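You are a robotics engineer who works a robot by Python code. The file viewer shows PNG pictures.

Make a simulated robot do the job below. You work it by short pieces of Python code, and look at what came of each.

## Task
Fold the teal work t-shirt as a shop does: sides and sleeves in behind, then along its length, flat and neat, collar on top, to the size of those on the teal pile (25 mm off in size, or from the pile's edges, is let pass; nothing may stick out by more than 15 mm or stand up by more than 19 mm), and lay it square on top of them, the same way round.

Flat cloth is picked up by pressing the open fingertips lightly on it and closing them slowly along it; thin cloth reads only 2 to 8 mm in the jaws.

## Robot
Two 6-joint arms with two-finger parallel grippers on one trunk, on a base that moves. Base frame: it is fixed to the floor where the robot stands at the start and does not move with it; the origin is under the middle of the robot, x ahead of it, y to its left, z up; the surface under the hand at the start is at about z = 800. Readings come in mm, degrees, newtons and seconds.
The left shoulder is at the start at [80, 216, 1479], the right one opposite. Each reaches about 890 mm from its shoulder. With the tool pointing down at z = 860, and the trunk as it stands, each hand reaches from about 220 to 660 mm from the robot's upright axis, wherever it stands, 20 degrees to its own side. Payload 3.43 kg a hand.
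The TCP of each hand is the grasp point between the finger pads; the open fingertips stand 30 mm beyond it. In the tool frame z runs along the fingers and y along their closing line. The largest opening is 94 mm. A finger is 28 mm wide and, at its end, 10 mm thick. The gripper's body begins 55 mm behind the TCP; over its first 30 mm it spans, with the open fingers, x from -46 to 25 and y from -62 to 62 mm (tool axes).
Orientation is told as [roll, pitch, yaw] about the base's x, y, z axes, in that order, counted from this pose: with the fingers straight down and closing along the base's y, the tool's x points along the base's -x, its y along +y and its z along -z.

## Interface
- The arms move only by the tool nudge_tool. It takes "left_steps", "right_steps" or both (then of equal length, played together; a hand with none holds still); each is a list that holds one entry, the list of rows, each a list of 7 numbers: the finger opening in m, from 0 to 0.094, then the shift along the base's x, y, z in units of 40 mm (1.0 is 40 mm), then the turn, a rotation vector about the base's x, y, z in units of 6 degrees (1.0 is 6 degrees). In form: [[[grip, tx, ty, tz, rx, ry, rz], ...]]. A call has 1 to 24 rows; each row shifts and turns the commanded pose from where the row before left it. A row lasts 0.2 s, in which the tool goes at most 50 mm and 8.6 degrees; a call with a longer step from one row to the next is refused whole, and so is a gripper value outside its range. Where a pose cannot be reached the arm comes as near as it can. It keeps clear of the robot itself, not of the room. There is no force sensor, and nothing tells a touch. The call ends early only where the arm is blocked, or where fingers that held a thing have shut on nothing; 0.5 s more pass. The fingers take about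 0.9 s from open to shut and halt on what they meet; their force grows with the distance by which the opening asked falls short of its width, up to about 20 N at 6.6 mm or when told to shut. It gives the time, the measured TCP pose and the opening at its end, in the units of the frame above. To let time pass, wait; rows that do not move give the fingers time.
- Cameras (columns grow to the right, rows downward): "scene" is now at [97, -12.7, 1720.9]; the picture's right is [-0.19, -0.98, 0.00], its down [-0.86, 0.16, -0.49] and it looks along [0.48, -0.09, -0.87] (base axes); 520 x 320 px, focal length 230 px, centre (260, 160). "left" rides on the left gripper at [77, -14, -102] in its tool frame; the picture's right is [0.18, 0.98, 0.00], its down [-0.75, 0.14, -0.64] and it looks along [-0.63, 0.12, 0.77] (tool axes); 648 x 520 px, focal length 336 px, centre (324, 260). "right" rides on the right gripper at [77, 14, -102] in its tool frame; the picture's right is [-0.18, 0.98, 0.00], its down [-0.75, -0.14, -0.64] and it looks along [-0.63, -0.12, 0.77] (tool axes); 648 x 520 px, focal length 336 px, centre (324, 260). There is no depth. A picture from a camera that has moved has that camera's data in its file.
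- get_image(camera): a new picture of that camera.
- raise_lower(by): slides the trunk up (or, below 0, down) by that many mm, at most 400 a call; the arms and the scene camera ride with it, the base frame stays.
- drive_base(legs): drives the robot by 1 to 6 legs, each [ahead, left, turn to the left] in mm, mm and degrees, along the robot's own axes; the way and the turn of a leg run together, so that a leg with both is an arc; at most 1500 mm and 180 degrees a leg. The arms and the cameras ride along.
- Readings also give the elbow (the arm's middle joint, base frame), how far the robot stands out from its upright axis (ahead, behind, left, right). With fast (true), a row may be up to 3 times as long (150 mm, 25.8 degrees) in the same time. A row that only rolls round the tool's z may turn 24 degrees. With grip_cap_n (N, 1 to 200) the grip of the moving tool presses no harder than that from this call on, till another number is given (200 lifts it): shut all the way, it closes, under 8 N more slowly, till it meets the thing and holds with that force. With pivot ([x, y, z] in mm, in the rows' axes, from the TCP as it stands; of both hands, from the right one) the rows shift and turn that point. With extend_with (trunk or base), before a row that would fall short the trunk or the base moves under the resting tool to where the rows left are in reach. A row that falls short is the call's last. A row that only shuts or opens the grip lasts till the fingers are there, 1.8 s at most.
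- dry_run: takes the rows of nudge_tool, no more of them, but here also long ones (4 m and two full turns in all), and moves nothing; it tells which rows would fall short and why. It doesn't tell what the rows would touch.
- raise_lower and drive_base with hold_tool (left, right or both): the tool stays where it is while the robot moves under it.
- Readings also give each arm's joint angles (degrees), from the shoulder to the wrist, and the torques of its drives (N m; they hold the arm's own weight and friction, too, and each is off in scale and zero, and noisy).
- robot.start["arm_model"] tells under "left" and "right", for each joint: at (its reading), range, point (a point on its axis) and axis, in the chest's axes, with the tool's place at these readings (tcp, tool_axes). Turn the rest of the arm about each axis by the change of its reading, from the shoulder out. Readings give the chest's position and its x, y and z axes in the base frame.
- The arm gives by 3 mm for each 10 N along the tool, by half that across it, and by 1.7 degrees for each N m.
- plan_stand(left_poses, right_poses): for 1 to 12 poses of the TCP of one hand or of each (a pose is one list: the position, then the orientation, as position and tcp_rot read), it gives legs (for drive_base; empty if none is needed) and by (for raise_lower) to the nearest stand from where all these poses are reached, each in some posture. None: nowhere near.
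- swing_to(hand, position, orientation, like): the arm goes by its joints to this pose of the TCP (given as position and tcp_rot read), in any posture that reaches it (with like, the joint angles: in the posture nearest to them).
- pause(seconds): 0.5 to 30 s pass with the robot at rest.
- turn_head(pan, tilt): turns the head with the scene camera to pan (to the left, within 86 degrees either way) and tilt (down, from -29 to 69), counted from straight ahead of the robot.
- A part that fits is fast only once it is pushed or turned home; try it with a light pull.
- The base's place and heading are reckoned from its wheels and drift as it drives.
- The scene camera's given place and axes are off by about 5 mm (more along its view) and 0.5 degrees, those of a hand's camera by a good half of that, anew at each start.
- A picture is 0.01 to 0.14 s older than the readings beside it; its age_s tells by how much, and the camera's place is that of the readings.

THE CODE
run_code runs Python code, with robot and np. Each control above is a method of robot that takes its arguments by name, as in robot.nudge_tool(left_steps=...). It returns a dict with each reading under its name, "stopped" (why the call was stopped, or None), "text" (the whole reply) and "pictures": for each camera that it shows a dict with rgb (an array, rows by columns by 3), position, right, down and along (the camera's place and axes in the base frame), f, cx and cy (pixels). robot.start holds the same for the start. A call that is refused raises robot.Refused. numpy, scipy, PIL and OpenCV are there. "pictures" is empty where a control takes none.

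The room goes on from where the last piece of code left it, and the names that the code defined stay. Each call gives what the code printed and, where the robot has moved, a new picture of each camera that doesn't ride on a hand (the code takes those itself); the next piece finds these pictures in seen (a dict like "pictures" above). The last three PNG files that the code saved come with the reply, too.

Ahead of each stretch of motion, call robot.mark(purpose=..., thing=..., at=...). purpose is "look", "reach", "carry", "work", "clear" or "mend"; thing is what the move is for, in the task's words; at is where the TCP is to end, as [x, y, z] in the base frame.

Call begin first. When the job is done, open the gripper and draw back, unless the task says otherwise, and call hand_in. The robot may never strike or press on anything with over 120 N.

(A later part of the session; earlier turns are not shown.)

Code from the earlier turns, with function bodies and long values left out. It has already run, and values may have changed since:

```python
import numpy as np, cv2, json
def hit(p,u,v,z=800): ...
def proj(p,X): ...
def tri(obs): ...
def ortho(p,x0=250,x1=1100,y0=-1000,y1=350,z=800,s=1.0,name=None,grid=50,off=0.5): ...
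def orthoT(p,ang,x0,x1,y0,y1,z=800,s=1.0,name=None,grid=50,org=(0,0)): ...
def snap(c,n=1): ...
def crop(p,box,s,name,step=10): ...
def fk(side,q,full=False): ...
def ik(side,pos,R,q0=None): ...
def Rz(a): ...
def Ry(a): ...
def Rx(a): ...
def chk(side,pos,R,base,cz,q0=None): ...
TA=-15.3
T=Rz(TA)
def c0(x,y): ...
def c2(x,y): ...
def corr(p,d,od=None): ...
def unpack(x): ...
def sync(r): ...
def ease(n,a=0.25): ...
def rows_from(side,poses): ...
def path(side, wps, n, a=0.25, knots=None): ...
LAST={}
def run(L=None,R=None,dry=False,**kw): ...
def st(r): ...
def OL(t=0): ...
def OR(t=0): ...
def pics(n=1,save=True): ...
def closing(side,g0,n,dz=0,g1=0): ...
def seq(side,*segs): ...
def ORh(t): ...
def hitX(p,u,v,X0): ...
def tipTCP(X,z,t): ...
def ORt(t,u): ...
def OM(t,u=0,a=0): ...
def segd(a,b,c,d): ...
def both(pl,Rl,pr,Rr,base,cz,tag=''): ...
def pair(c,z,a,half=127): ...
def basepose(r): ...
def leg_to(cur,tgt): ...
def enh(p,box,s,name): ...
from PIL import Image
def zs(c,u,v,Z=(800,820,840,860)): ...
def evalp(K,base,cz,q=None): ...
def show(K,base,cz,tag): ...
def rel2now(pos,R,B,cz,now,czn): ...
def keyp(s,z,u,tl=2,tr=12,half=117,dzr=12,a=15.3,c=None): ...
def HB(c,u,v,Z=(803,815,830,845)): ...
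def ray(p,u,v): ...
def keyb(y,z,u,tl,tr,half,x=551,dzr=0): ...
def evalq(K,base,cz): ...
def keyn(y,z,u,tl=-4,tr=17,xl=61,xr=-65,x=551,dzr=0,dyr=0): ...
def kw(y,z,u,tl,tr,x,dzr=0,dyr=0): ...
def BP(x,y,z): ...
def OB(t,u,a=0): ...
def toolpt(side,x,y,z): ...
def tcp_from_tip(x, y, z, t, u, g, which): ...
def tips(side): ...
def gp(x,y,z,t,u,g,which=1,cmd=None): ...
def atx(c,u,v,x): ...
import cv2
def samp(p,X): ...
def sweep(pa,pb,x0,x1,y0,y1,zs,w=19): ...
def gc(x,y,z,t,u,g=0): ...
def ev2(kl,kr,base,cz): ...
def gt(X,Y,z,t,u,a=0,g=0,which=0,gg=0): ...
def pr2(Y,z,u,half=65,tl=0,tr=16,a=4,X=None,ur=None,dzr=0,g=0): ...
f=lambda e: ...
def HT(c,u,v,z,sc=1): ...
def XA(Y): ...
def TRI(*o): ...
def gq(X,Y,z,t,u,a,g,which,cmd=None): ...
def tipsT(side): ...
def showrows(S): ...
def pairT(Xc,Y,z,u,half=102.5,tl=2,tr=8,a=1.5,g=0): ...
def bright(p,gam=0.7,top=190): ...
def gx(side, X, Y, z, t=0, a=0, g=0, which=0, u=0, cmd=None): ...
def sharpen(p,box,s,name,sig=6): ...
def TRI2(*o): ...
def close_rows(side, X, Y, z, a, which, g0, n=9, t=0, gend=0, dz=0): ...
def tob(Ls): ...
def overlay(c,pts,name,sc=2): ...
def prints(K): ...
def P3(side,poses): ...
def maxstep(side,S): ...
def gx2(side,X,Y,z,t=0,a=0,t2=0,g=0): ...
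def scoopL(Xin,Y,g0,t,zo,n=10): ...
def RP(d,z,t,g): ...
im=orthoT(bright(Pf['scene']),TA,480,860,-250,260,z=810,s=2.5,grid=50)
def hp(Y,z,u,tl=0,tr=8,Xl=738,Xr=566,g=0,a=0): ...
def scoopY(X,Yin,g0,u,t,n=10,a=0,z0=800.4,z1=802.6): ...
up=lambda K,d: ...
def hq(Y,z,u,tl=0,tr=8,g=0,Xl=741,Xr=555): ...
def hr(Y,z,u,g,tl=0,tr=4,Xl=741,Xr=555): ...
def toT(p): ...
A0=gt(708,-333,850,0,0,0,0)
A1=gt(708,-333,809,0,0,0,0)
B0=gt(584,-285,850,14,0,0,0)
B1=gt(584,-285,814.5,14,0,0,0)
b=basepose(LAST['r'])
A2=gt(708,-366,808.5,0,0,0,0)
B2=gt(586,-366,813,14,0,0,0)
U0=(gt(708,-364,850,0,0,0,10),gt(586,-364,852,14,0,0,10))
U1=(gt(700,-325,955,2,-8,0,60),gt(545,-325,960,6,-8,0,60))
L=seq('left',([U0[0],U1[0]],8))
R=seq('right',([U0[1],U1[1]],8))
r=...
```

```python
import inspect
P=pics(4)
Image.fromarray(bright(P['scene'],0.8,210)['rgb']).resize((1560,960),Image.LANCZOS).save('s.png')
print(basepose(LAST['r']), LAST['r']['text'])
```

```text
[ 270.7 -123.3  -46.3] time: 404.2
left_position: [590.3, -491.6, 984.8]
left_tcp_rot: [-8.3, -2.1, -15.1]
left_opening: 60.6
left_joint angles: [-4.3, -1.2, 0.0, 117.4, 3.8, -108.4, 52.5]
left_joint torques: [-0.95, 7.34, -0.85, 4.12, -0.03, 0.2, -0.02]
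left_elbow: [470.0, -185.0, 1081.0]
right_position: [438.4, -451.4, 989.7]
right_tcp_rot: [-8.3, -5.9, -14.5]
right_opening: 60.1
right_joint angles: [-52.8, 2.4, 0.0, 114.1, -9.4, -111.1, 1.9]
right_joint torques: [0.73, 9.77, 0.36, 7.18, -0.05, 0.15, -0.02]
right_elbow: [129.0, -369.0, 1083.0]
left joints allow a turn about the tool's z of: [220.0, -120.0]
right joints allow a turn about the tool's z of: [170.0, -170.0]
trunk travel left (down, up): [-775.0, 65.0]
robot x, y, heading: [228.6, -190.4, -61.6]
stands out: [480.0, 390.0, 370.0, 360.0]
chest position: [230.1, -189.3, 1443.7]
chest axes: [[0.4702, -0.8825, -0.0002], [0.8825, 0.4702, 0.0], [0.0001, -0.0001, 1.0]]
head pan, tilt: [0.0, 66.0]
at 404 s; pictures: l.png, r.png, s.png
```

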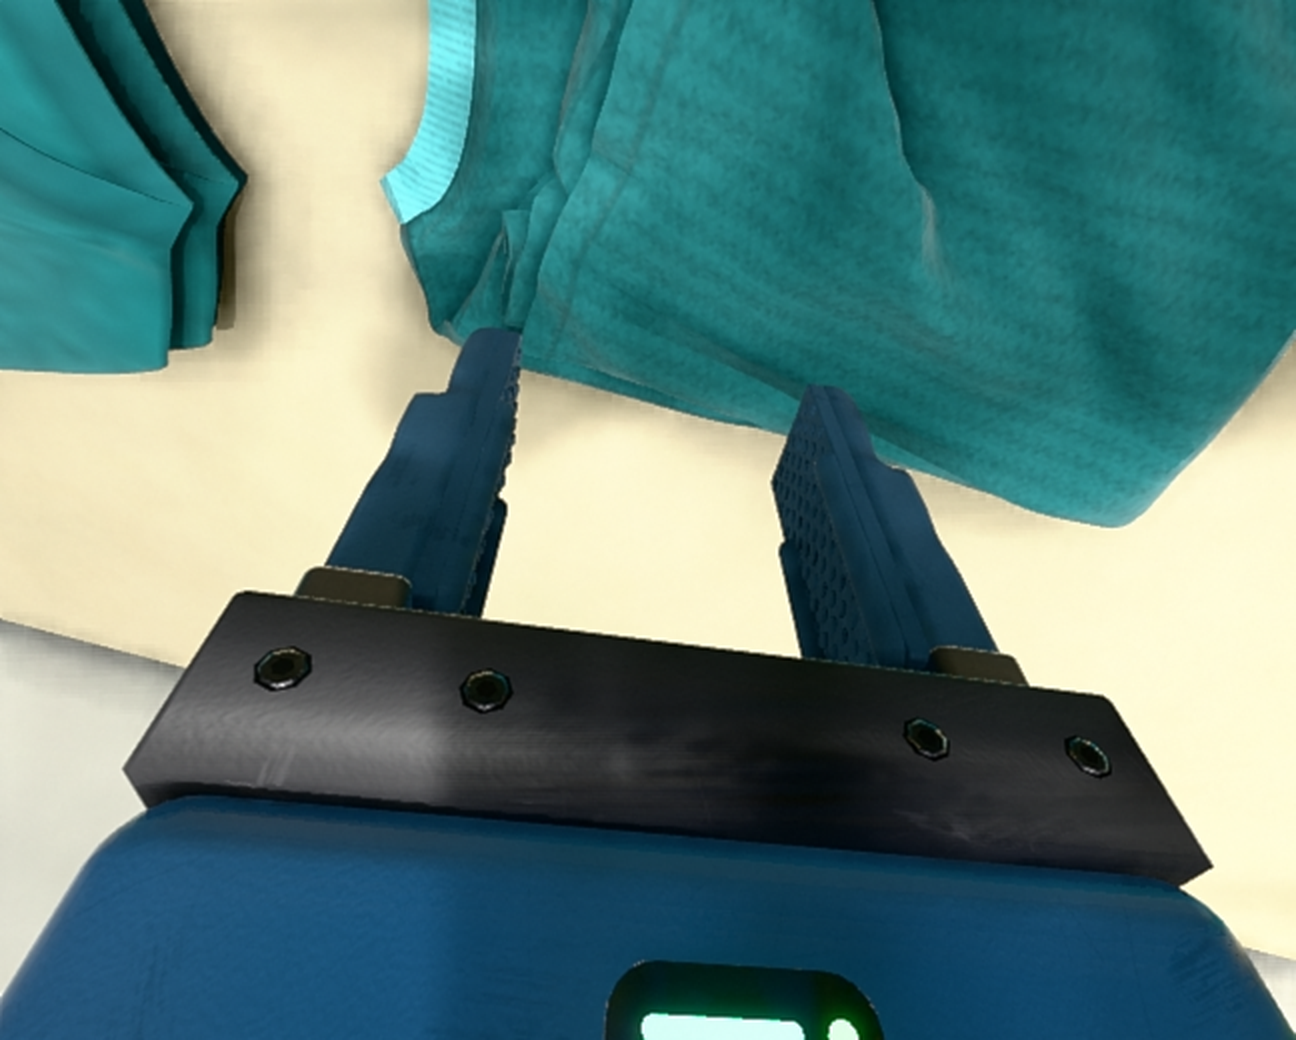

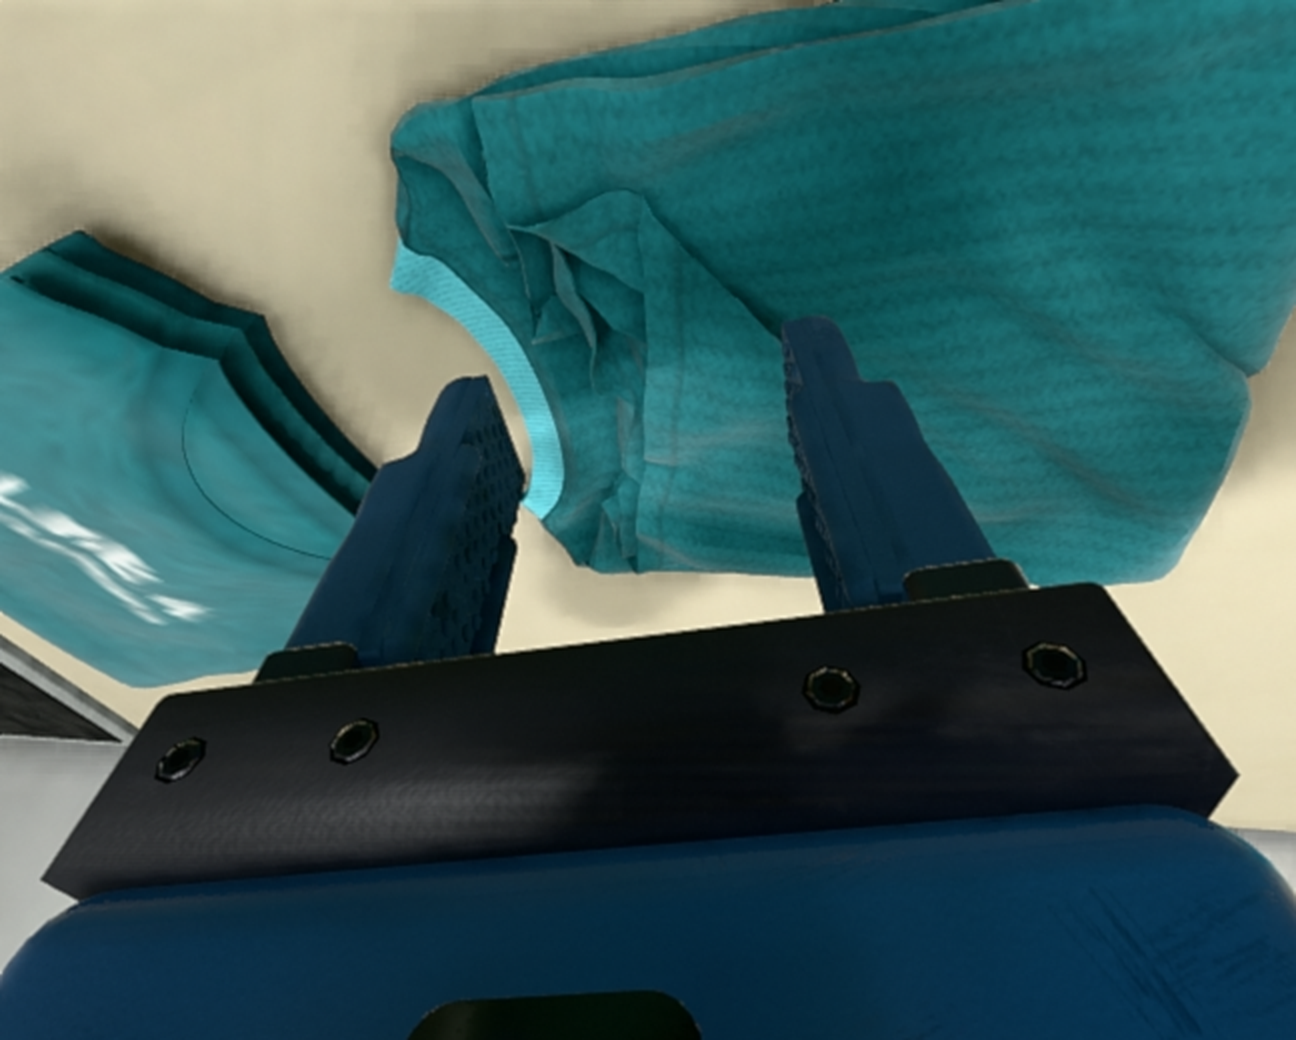

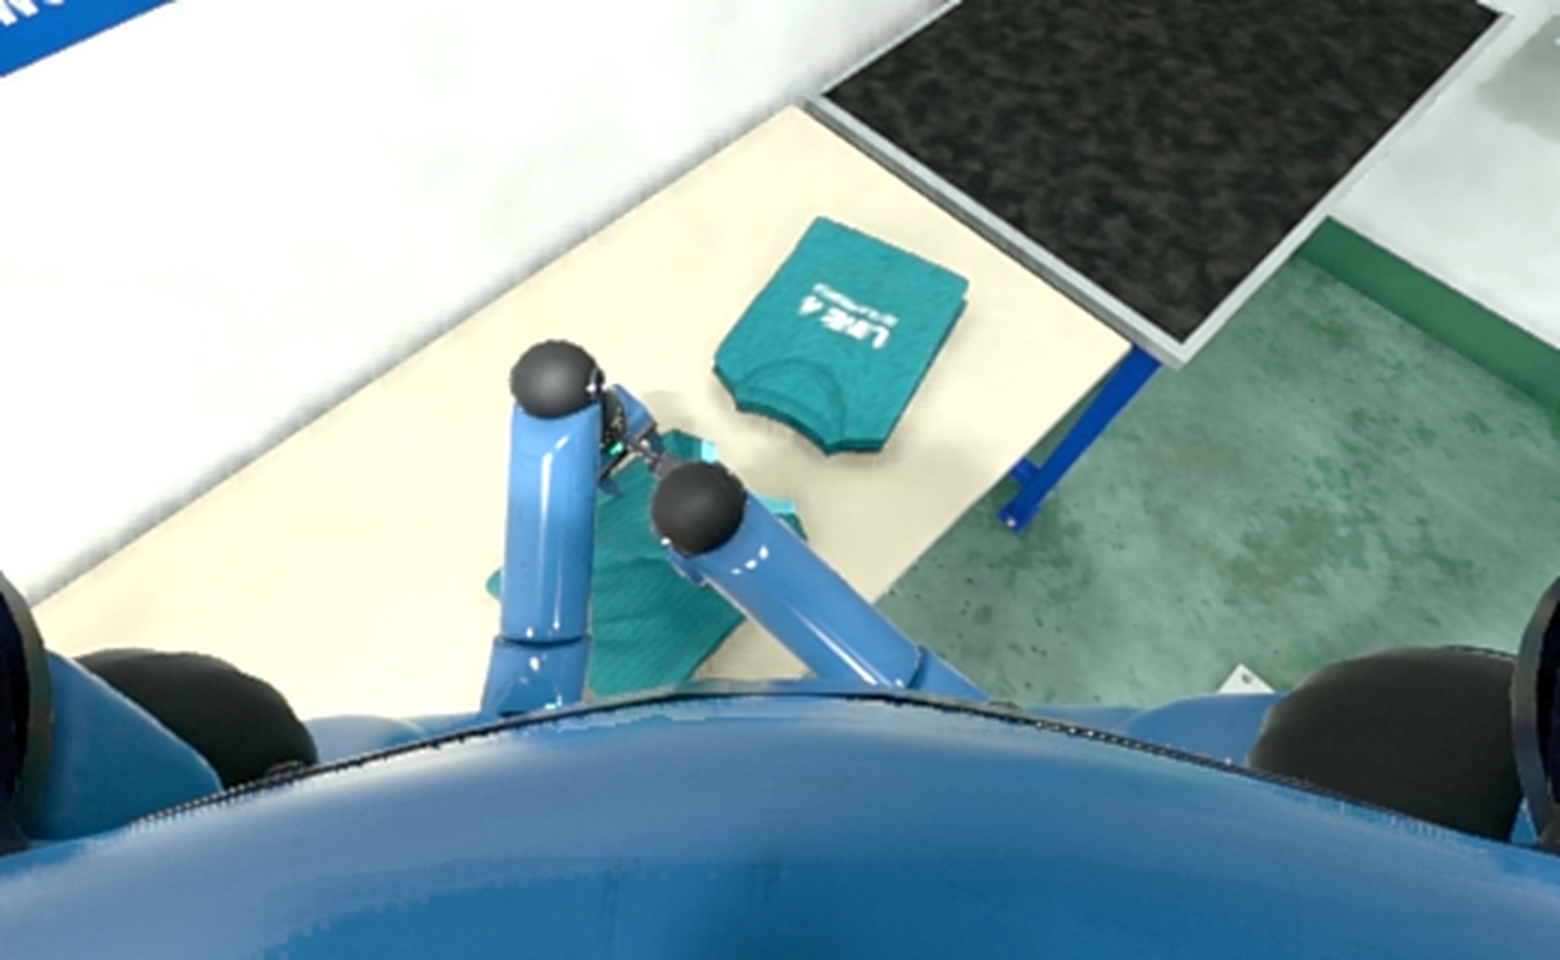

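```python
o=orthoT(bright(P['scene'],0.8,210),TA,450,950,-980,-420,z=846,s=2,name='o.png',grid=50)
for n,(u,v) in dict(fold_far=(820,216),fold_near=(969,280),sh_far=(713,360),sh_near=(884,442),tip_far=(737,396),tip_near=(833,440)).items():
    print(n,HT('scene',u,v,846,3))
for n,(u,v) in dict(tc_near=(1132,347),tc_far=(795,105),edge=(875,602),edge2=(770,675)).items():
    print(n,HT('scene',u,v,800,3))
Image.fromarray(P['scene']['rgb'][60:170,225:335]).resize((1100,1100),Image.BICUBIC).save('c.png')
```

```text
fold_far [ 874. -848.  846.]
fold_near [ 619. -907.  846.]
sh_far [ 802. -535.  846.]
sh_near [ 534. -602.  846.]
tip_far [ 733. -516.  846.]
tip_near [ 587. -556.  846.]
tc_near [  372. -1012.   800.]
tc_far [ 1122. -1058.   800.]
edge [ 403. -435.  800.]
edge2 [ 439. -274.  800.]
at 404 s; pictures: o.png, c.png
```

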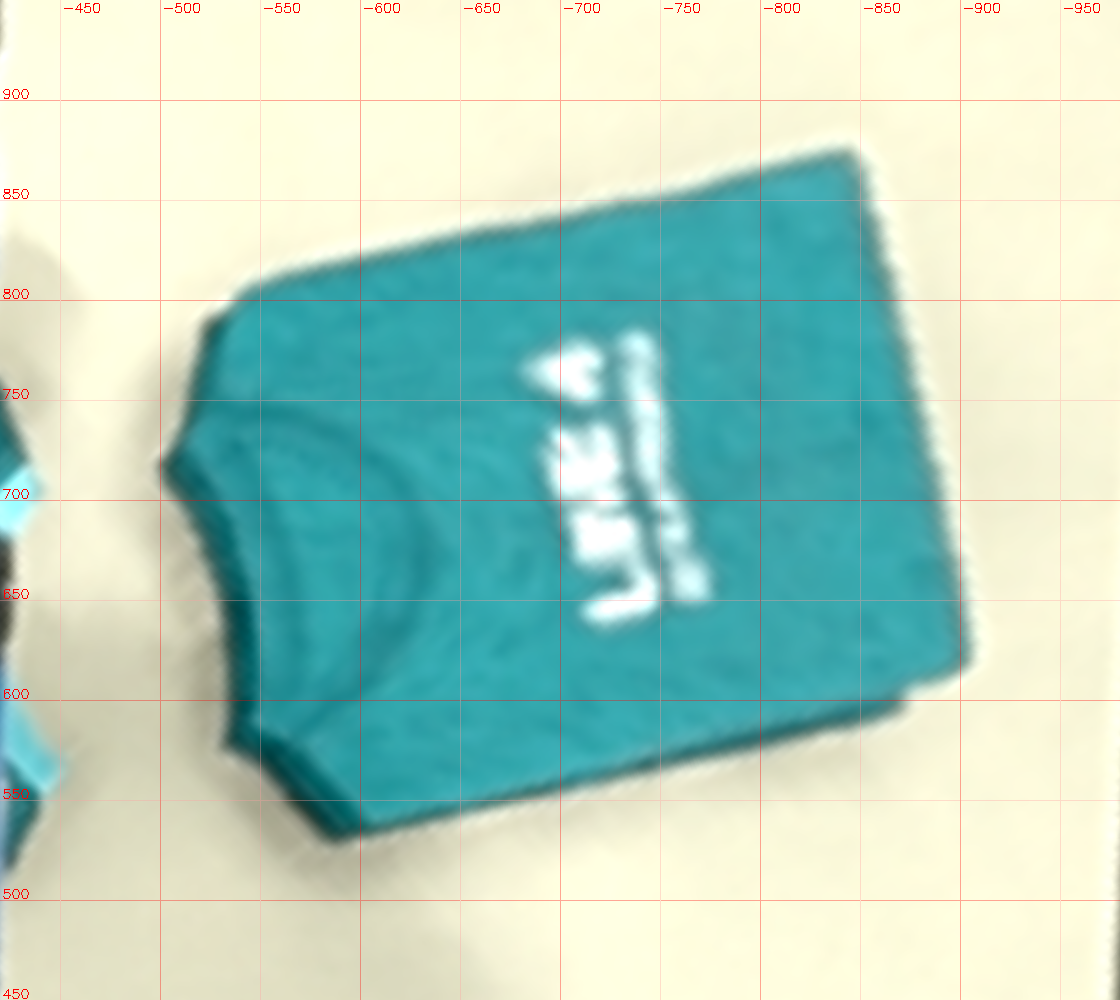

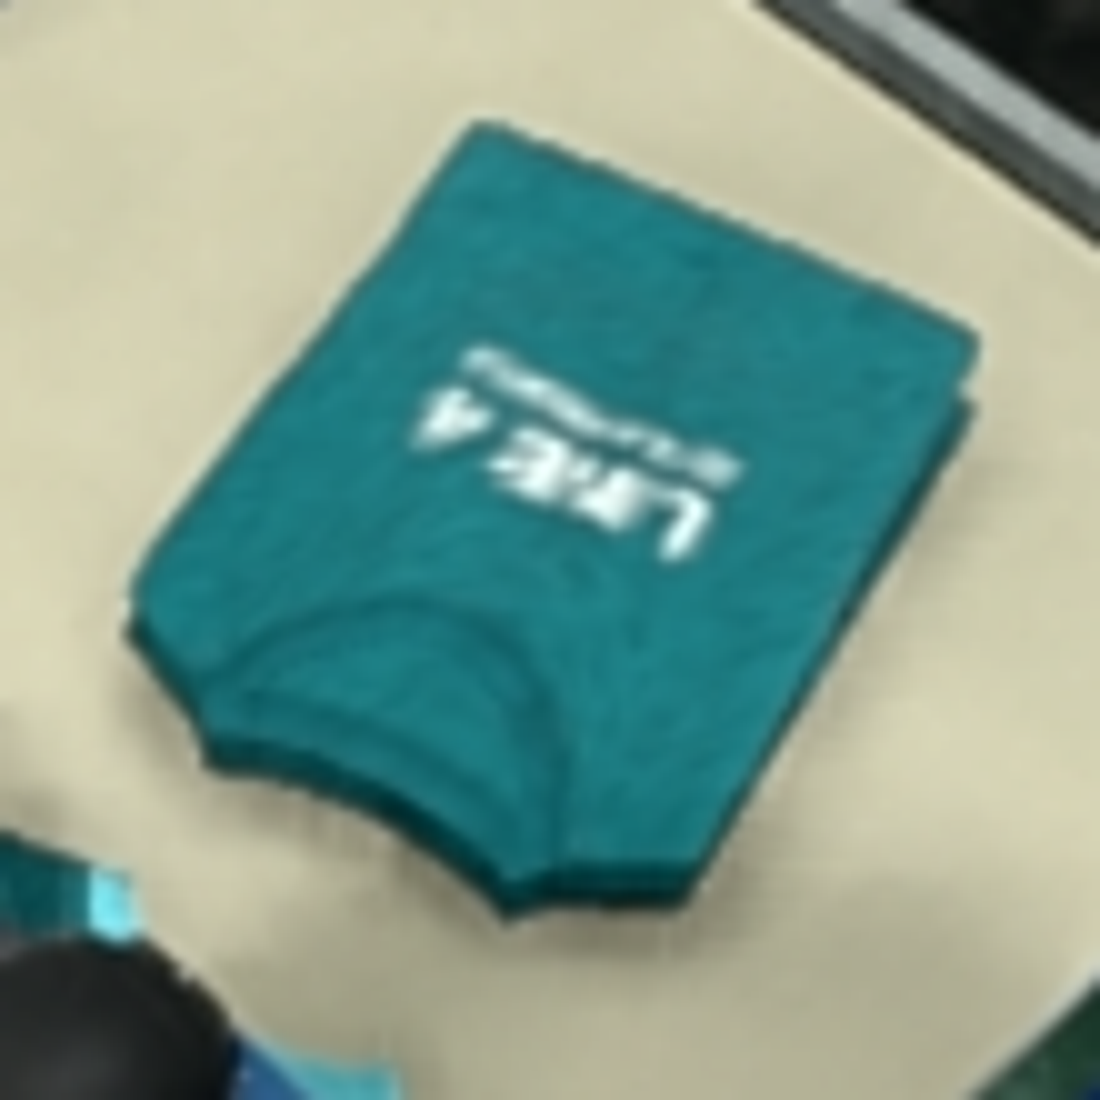

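```python
import types,linecache
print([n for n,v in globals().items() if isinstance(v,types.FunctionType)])
ks=[k for k in linecache.cache.keys() if k.startswith('<') or 'code' in k][-5:];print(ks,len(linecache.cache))
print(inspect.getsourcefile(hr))
```

```text
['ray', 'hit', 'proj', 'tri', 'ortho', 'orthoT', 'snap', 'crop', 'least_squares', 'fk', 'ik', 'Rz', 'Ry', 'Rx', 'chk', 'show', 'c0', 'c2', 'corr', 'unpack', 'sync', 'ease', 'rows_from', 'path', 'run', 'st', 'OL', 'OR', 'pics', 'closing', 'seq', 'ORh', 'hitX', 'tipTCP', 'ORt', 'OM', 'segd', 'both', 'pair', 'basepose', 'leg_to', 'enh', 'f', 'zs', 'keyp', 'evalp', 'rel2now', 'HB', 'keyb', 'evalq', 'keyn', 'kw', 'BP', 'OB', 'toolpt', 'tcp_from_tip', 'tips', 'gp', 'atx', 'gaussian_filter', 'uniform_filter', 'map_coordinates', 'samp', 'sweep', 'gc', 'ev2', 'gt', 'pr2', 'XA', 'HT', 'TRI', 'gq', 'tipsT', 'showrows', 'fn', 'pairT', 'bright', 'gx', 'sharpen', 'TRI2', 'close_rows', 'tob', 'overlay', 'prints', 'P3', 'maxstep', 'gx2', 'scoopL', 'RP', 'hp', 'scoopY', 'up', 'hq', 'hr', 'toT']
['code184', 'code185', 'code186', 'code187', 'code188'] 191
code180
at 404 s; pictures: none, as the robot has not moved
```

```python
def pair2(Xc,Y,z,u,a,half=91,tl=2,tr=8,g=0,which=0,cmd=None):
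    e=Rz(a)@np.array([1.,0,0])
    return (gq(Xc+half*e[0],Y+half*e[1],z,tl,u,a,g,which,cmd),gq(Xc-half*e[0],Y-half*e[1],z,tr,u,a,g,which,cmd))
print('grip')
for by in (40,70,100):
  for cz in (1420,1444):
    b=(270,by,-46)
    print(by,cz,[f(ev2(*K,b,cz)) for K in (pair2(647,-148,812,-11,1.5,tl=0,tr=3,g=64,which=-1),pair2(647,-148,812,-26,1.5,tl=0,tr=3,g=12,which=-1),pair2(648,-230,915,5,6,tl=0,tr=3))])
print('end')
for b in ((262,-560,-46),(262,-620,-46),(262,-660,-46),(262,-620,-36)):
  for cz in (1420,1444):
    print(b,cz,[f(ev2(*pair2(737,-842,862,u,13,tl=tl,tr=tr),b,cz)) for u,tl,tr in ((15,0,3),(25,0,3),(35,0,3),(25,8,11))])
```

```text
grip
40 1420 ['0/0/gap 125 j6 -86 -91 elb 97 87', '0/0/gap 114 j6 -75 -93 elb 97 82', '0/0/gap 168 j6 -112 -110 elb 91 104']
40 1444 ['0/0/gap 126 j6 -81 -87 elb 93 82', '0/0/gap 116 j6 -71 -89 elb 93 77', '0/0/gap 169 j6 -108 -106 elb 87 101']
70 1420 ['0/0/gap 135 j6 -85 -90 elb 94 88', '0/0/gap 125 j6 -74 -91 elb 95 84', '0/0/gap 171 j6 -110 -110 elb 85 103']
70 1444 ['0/0/gap 136 j6 -81 -86 elb 90 84', '0/0/gap 127 j6 -69 -87 elb 90 79', '0/0/gap 172 j6 -106 -106 elb 81 100']
100 1420 ['0/0/gap 143 j6 -84 -90 elb 91 89', '0/0/gap 135 j6 -72 -90 elb 91 85', '0/0/gap 175 j6 -108 -110 elb 78 101']
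100 1444 ['0/0/gap 144 j6 -80 -85 elb 86 84', '0/0/gap 137 j6 -68 -86 elb 86 80', '0/0/gap 175 j6 -104 -106 elb 74 97']
end
(262, -560, -46) 1420 ['0/0/gap 171 j6 -99 -97 elb 51 66', '0/0/gap 177 j6 -94 -98 elb 23 56', '24/0/gap 180 j6 -93 -97 elb 12 40', '0/0/gap 176 j6 -97 -95 elb 36 64']
(262, -560, -46) 1444 ['0/0/gap 172 j6 -94 -92 elb 44 61', '7/0/gap 180 j6 -85 -93 elb 12 49', '33/0/gap 180 j6 -89 -90 elb 12 28', '0/0/gap 180 j6 -88 -90 elb 21 59']
(262, -620, -46) 1420 ['0/0/gap 161 j6 -105 -97 elb 67 70', '0/0/gap 166 j6 -106 -98 elb 52 62', '0/0/gap 174 j6 -102 -98 elb 25 51', '0/0/gap 165 j6 -105 -94 elb 58 70']
(262, -620, -46) 1444 ['0/0/gap 163 j6 -100 -93 elb 62 65', '0/0/gap 169 j6 -101 -93 elb 45 56', '6/0/gap 178 j6 -92 -93 elb 12 43', '0/0/gap 168 j6 -100 -90 elb 52 65']
(262, -660, -46) 1420 ['0/0/gap 154 j6 -107 -96 elb 74 72', '0/0/gap 158 j6 -110 -97 elb 62 65', '0/0/gap 164 j6 -110 -97 elb 45 55', '0/0/gap 158 j6 -108 -92 elb 68 73']
(262, -660, -46) 1444 ['0/0/gap 155 j6 -103 -92 elb 70 67', '0/0/gap 161 j6 -105 -93 elb 57 60', '0/0/gap 169 j6 -103 -93 elb 36 48', '0/0/gap 161 j6 -103 -88 elb 62 68']
(262, -620, -36) 1420 ['0/0/gap 165 j6 -100 -100 elb 53 81', '0/0/gap 172 j6 -97 -102 elb 30 74', '20/0/gap 177 j6 -93 -103 elb 12 65', '0/0/gap 171 j6 -98 -96 elb 41 81']
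(262, -620, -36) 1444 ['0/0/gap 167 j6 -95 -96 elb 47 76', '3/0/gap 176 j6 -85 -97 elb 12 69', '29/0/gap 178 j6 -89 -99 elb 12 59', '0/0/gap 175 j6 -91 -93 elb 30 76']
at 404 s; pictures: none, as the robot has not moved
```

```python
b=basepose(LAST['r']);leg=leg_to(b,(272,58,-46));print(leg)
robot.mark(purpose='reach',thing='fold end of the folded teal work t-shirt',at=[float(v) for v in T@np.array([738,-120,842.])])
r=robot.drive_base(legs=[leg]);LAST['r']=r;sync(r);st(r);print(basepose(r))
Pk=P;P=pics(4)
print(tipsT('left'),tipsT('right'))
orthoT(bright(P['scene'],0.8,210),TA,400,950,-950,50,z=820,s=1.4,name='o.png',grid=50)
```

```text
[-129.89420044821412, 126.53006877232997, 0.29999999999999716]
left [ 702.3 -134.8  984.8] err [0. 0. 0.] rot err [0. 0. 0.] open 60.6 tq [-1.45, 6.51, -1.0, 4.46, 0.07, 0.31, -0.02]
right [ 544.8 -135.9  989.7] err [0. 0. 0.] rot err [0. 0. 0.] open 60.1 tq [0.37, 9.37, 0.42, 7.3, -0.15, 0.09, 0.02]
t 406.6 chest [ 274.5   61.3 1443.7]
[276.   62.2 -46.4]
(array([ 703., -109.,  951.]), array([ 703., -169.,  960.])) (array([ 548., -110.,  956.]), array([ 548., -170.,  964.]))
at 407 s; pictures: scene, l.png, r.png, o.png
```

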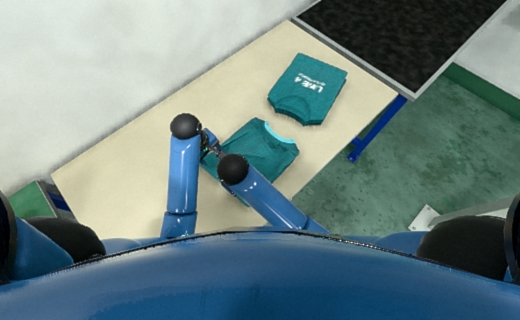

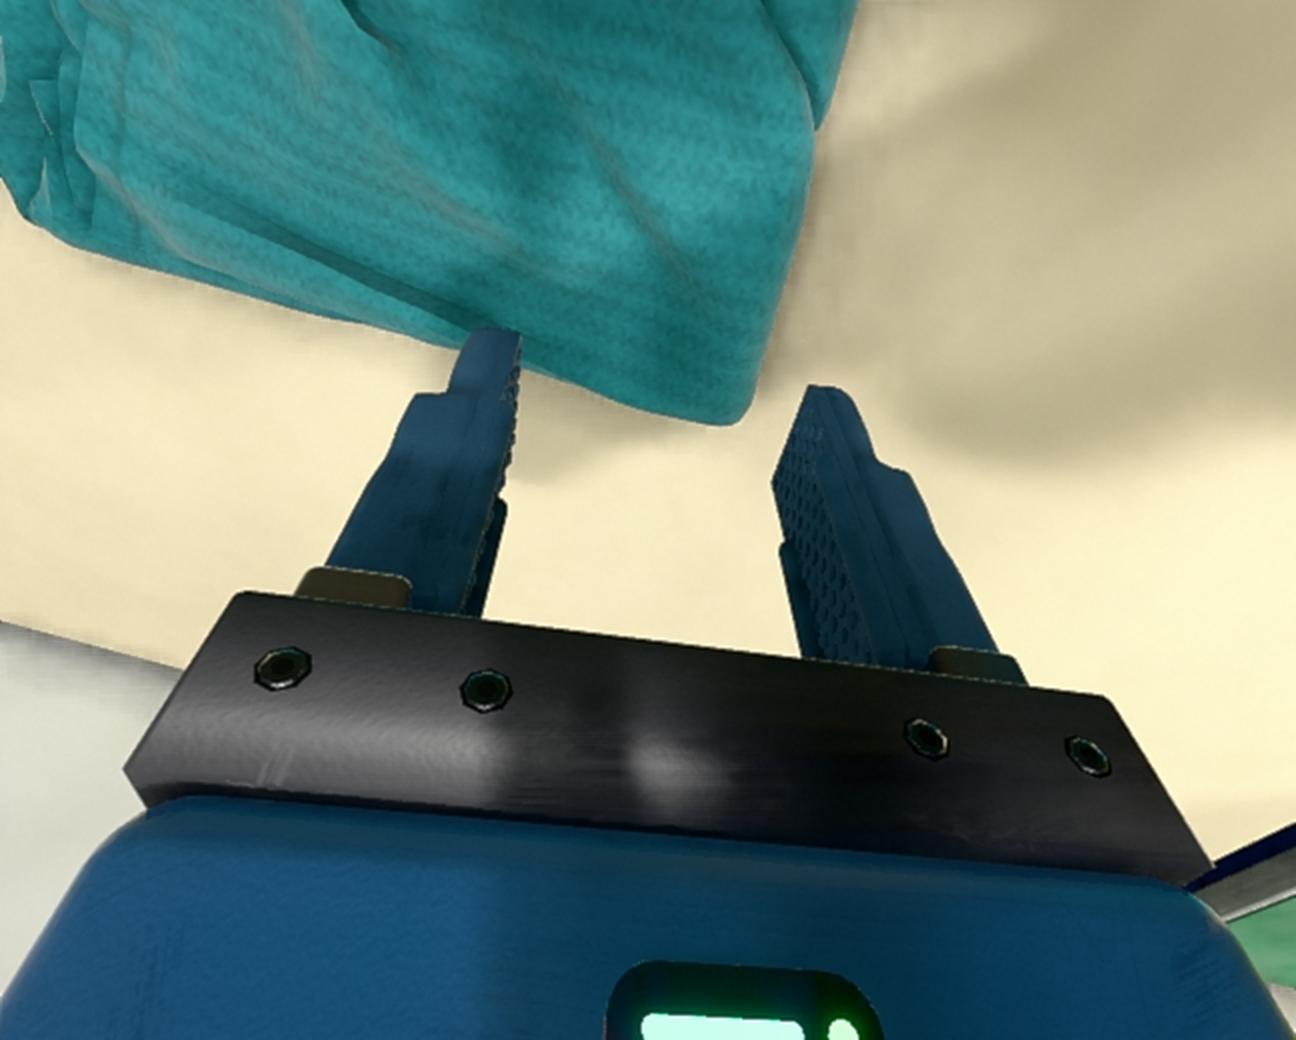

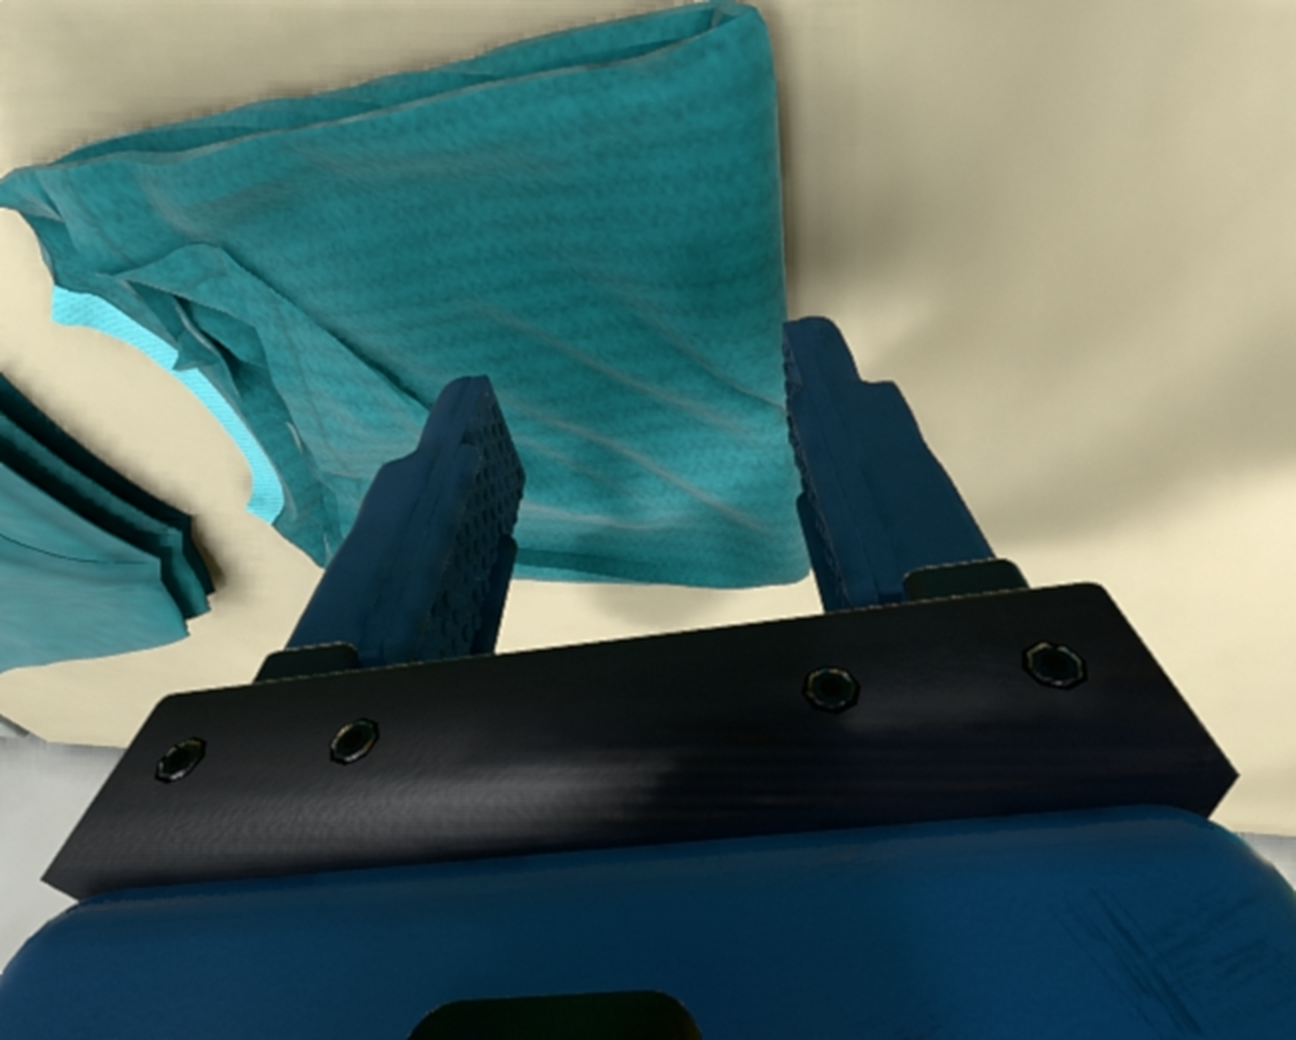

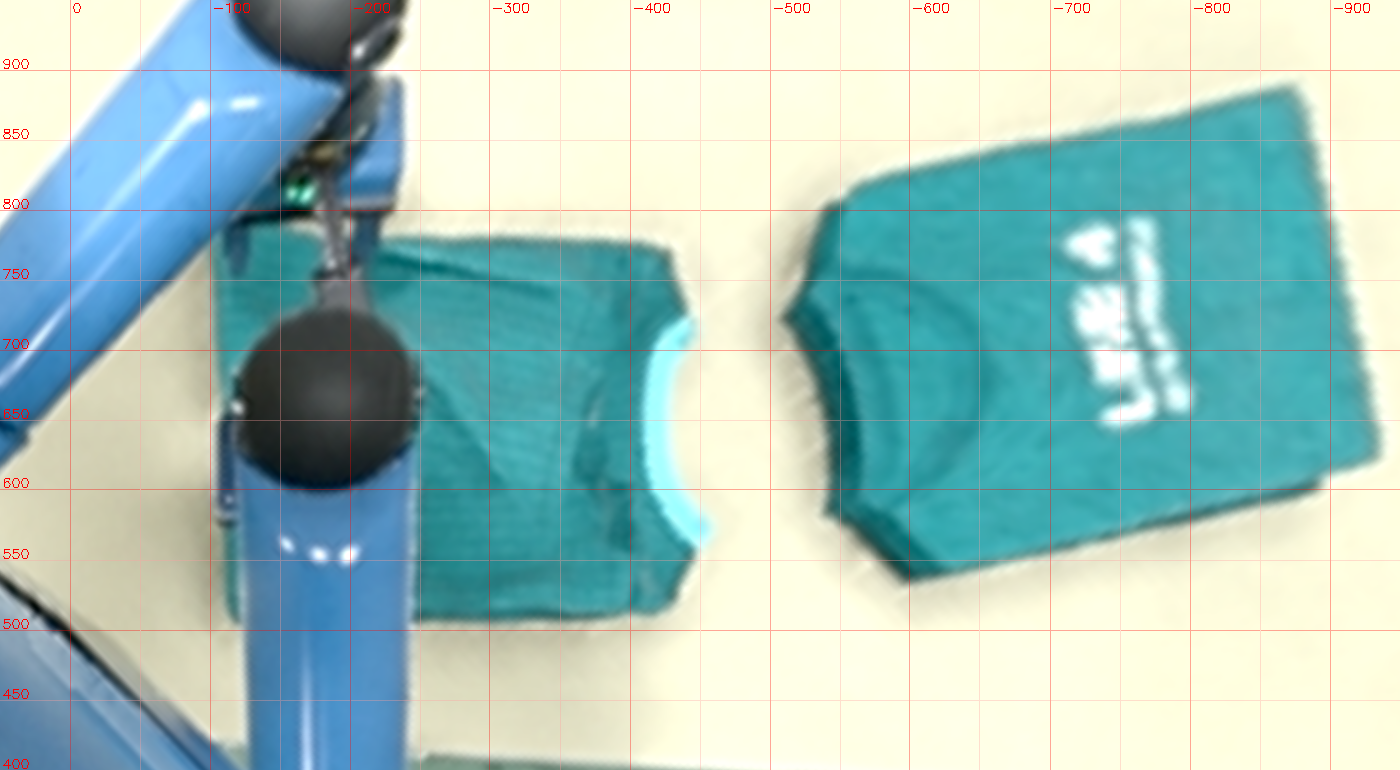

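```python
for z in (812,820):
    print(z,'L',[HT('left',u,v,z,2)[:2] for u,v in((752,400),(775,310),(808,190),(817,120),(720,424),(540,366))])
    print(z,'R',[HT('right',u,v,z,2)[:2] for u,v in((765,20),(777,110),(783,260),(808,572),(735,4),(730,587))])
xs,ys,Z,C=sweep(toT(Pk['right']),toT(P['right']),490,800,-470,-90,np.arange(796,856,1.))
import matplotlib;matplotlib.use('Agg');import matplotlib.pyplot as plt
fig,ax=plt.subplots(1,2,figsize=(16,7))
im=ax[0].imshow(np.where(C>.5,Z,np.nan),extent=(ys[0],ys[-1],xs[-1],xs[0]),cmap='turbo',vmin=798,vmax=845);plt.colorbar(im)
xs,ys,Z2,C2=sweep(toT(Pk['left']),toT(P['left']),490,800,-470,-90,np.arange(796,856,1.))
im=ax[1].imshow(np.where(C2>.5,Z2,np.nan),extent=(ys[0],ys[-1],xs[-1],xs[0]),cmap='turbo',vmin=798,vmax=845)
plt.savefig('h.png')
```

```text
812 L [array([ 777., -100.]), array([ 734., -103.]), array([ 687., -105.]), array([ 665., -110.]), array([ 793., -110.]), array([ 786., -198.])]
812 R [array([ 511., -114.]), array([ 537., -111.]), array([ 592., -111.]), array([ 794., -104.]), array([ 505., -123.]), array([ 808., -154.])]
820 L [array([ 772., -101.]), array([ 730., -104.]), array([ 685., -106.]), array([ 664., -111.]), array([ 788., -111.]), array([ 781., -196.])]
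820 R [array([ 510., -114.]), array([ 535., -111.]), array([ 588., -111.]), array([ 784., -104.]), array([ 504., -123.]), array([ 797., -152.])]
Traceback (most recent call last):
  File "code192", line 5, in <module>
    import matplotlib;matplotlib.use('Agg');import matplotlib.pyplot as plt
    ^^^^^^^^^^^^^^^^^
ModuleNotFoundError: No module named 'matplotlib'
at 407 s; pictures: none, as the robot has not moved
```

```python
def hmap(xs,ys,Z,C,lo,hi,thr=.5,s=2):
    im=cv2.applyColorMap(np.clip((Z-lo)/(hi-lo)*255,0,255).astype(np.uint8),cv2.COLORMAP_TURBO)[...,::-1].copy();im[C<thr]=0
    im=np.ascontiguousarray(np.kron(im[::-1,::-1],np.ones((s,s,1),np.uint8)))
    for x in range(int(np.ceil(xs[0]/50)*50),int(xs[-1]),50):
        v=int((xs[-1]-x)*s);im[v,::4]=255;cv2.putText(im,str(x),(0,v-2),0,.4,(255,255,255),1)
    for y in range(int(np.ceil(ys[0]/50)*50),int(ys[-1]),50):
        u=int((ys[-1]-y)*s);im[::4,u]=255;cv2.putText(im,str(y),(u+2,12),0,.4,(255,255,255),1)
    bar=cv2.applyColorMap(np.tile(np.linspace(0,255,im.shape[1]).astype(np.uint8),(24,1)),cv2.COLORMAP_TURBO)[...,::-1].copy()
    for z in range(int(np.ceil(lo/10)*10),int(hi),10): cv2.putText(bar,'|'+str(z),(int((z-lo)/(hi-lo)*im.shape[1]),16),0,.45,(255,255,255),1)
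    return np.vstack([im,bar])
xs,ys,Z2,C2=sweep(toT(Pk['left']),toT(P['left']),490,800,-470,-90,np.arange(796,856,1.))
Image.fromarray(np.hstack([hmap(xs,ys,Z,C,798,850),hmap(xs,ys,Z2,C2,798,850)])).save('h.png')
```

```text
at 407 s; pictures: h.png
```

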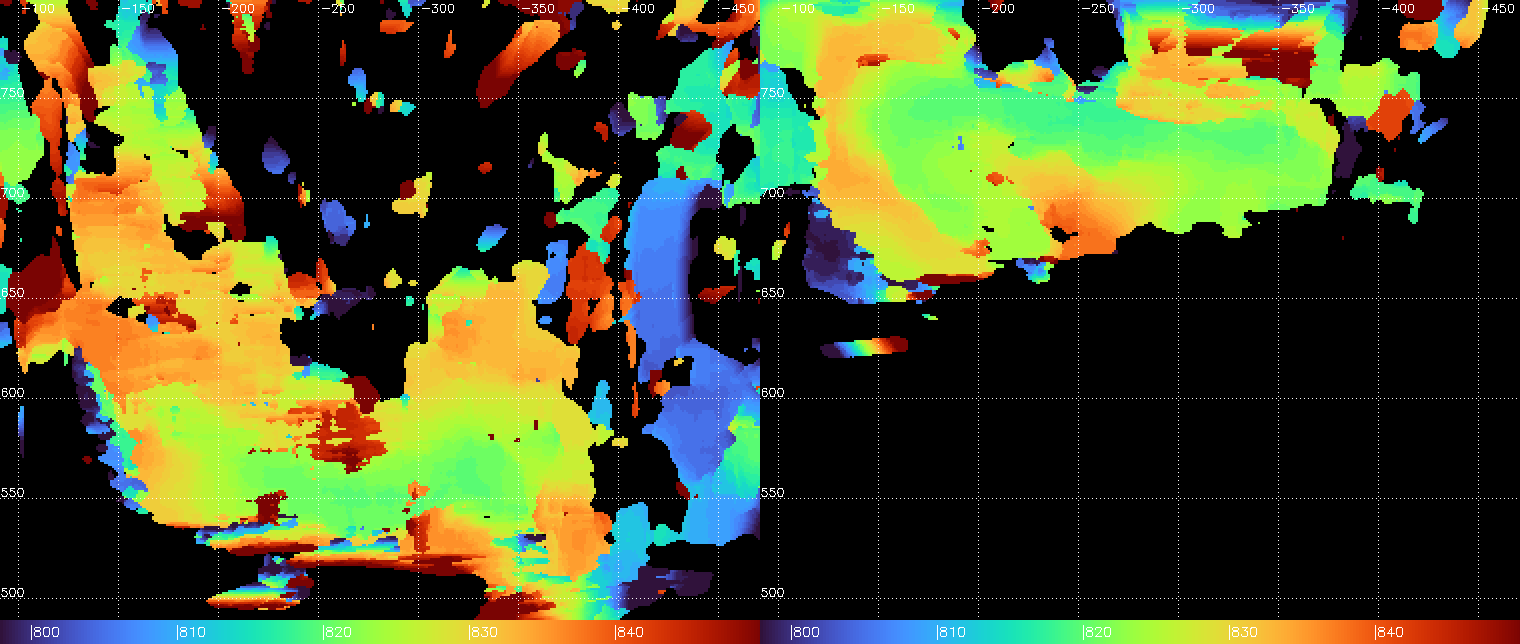

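```python
aG=2.0
def GP(z,u,g,cmd=None,dY=0):
    return gq(738,-145+dY,z,0,u,aG,g,-1,cmd),gq(556,-152.5+dY,z,2,u,aG,g,-1,cmd)
pre=GP(862,-9,62);dn=GP(812.5,-9.4,62)
L=seq('left',([pre[0],dn[0]],11,0.3));R=seq('right',([pre[1],dn[1]],11,0.3))
showrows(L[-3:]);showrows(R[-3:]);print(maxstep('left',L),maxstep('right',R))
r=run(L,R,dry=True)
if 'every row' in r['text']:
    robot.mark(purpose='reach',thing='fold end of the folded teal work t-shirt',at=[float(v) for v in T@dn[0][0]])
    r=run(L,R);Pl=P;P=pics(3);print(tipsT('left'),tipsT('right'))
```

```text
[736. -84. 815.] [ 738. -145.  825.] low 813.4 g 62
[736. -84. 806.] [ 738. -145.  816.] low 803.9 g 62
[736. -84. 802.] [ 738. -145.  812.] low 800.7 g 62
[554. -91. 815.] [ 556. -152.  825.] low 812.5 g 62
[554. -91. 805.] [ 556. -152.  816.] low 803.3 g 62
[554. -91. 802.] [ 556. -153.  813.] low 800.3 g 62
(np.float64(21.131385762412425), np.float64(0.5165166677005555)) (np.float64(20.223146437734574), np.float64(0.7977991205014907))
every row is in reach
left [ 736.6 -109.8  837.4] err [-0.2 -0.3  0.4] rot err [ 0.1  0.2 -0.2] open 60.6 tq [-0.8, 5.88, -0.78, 4.79, 0.1, 0.03, 0.05]
right [ 553.5 -117.7  837.3] err [-0.2 -0.6  0.3] rot err [-0.1 -0.1 -0. ] open 63.1 tq [0.55, 9.25, 0.36, 7.61, -0.08, -0.02, 0.0]
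t 409.3 chest [ 274.    60.1 1443.7]
(array([736., -85., 803.]), array([ 738., -145.,  813.])) (array([554., -92., 803.]), array([ 556., -154.,  813.]))
at 409 s; pictures: scene, l.png, r.png
```

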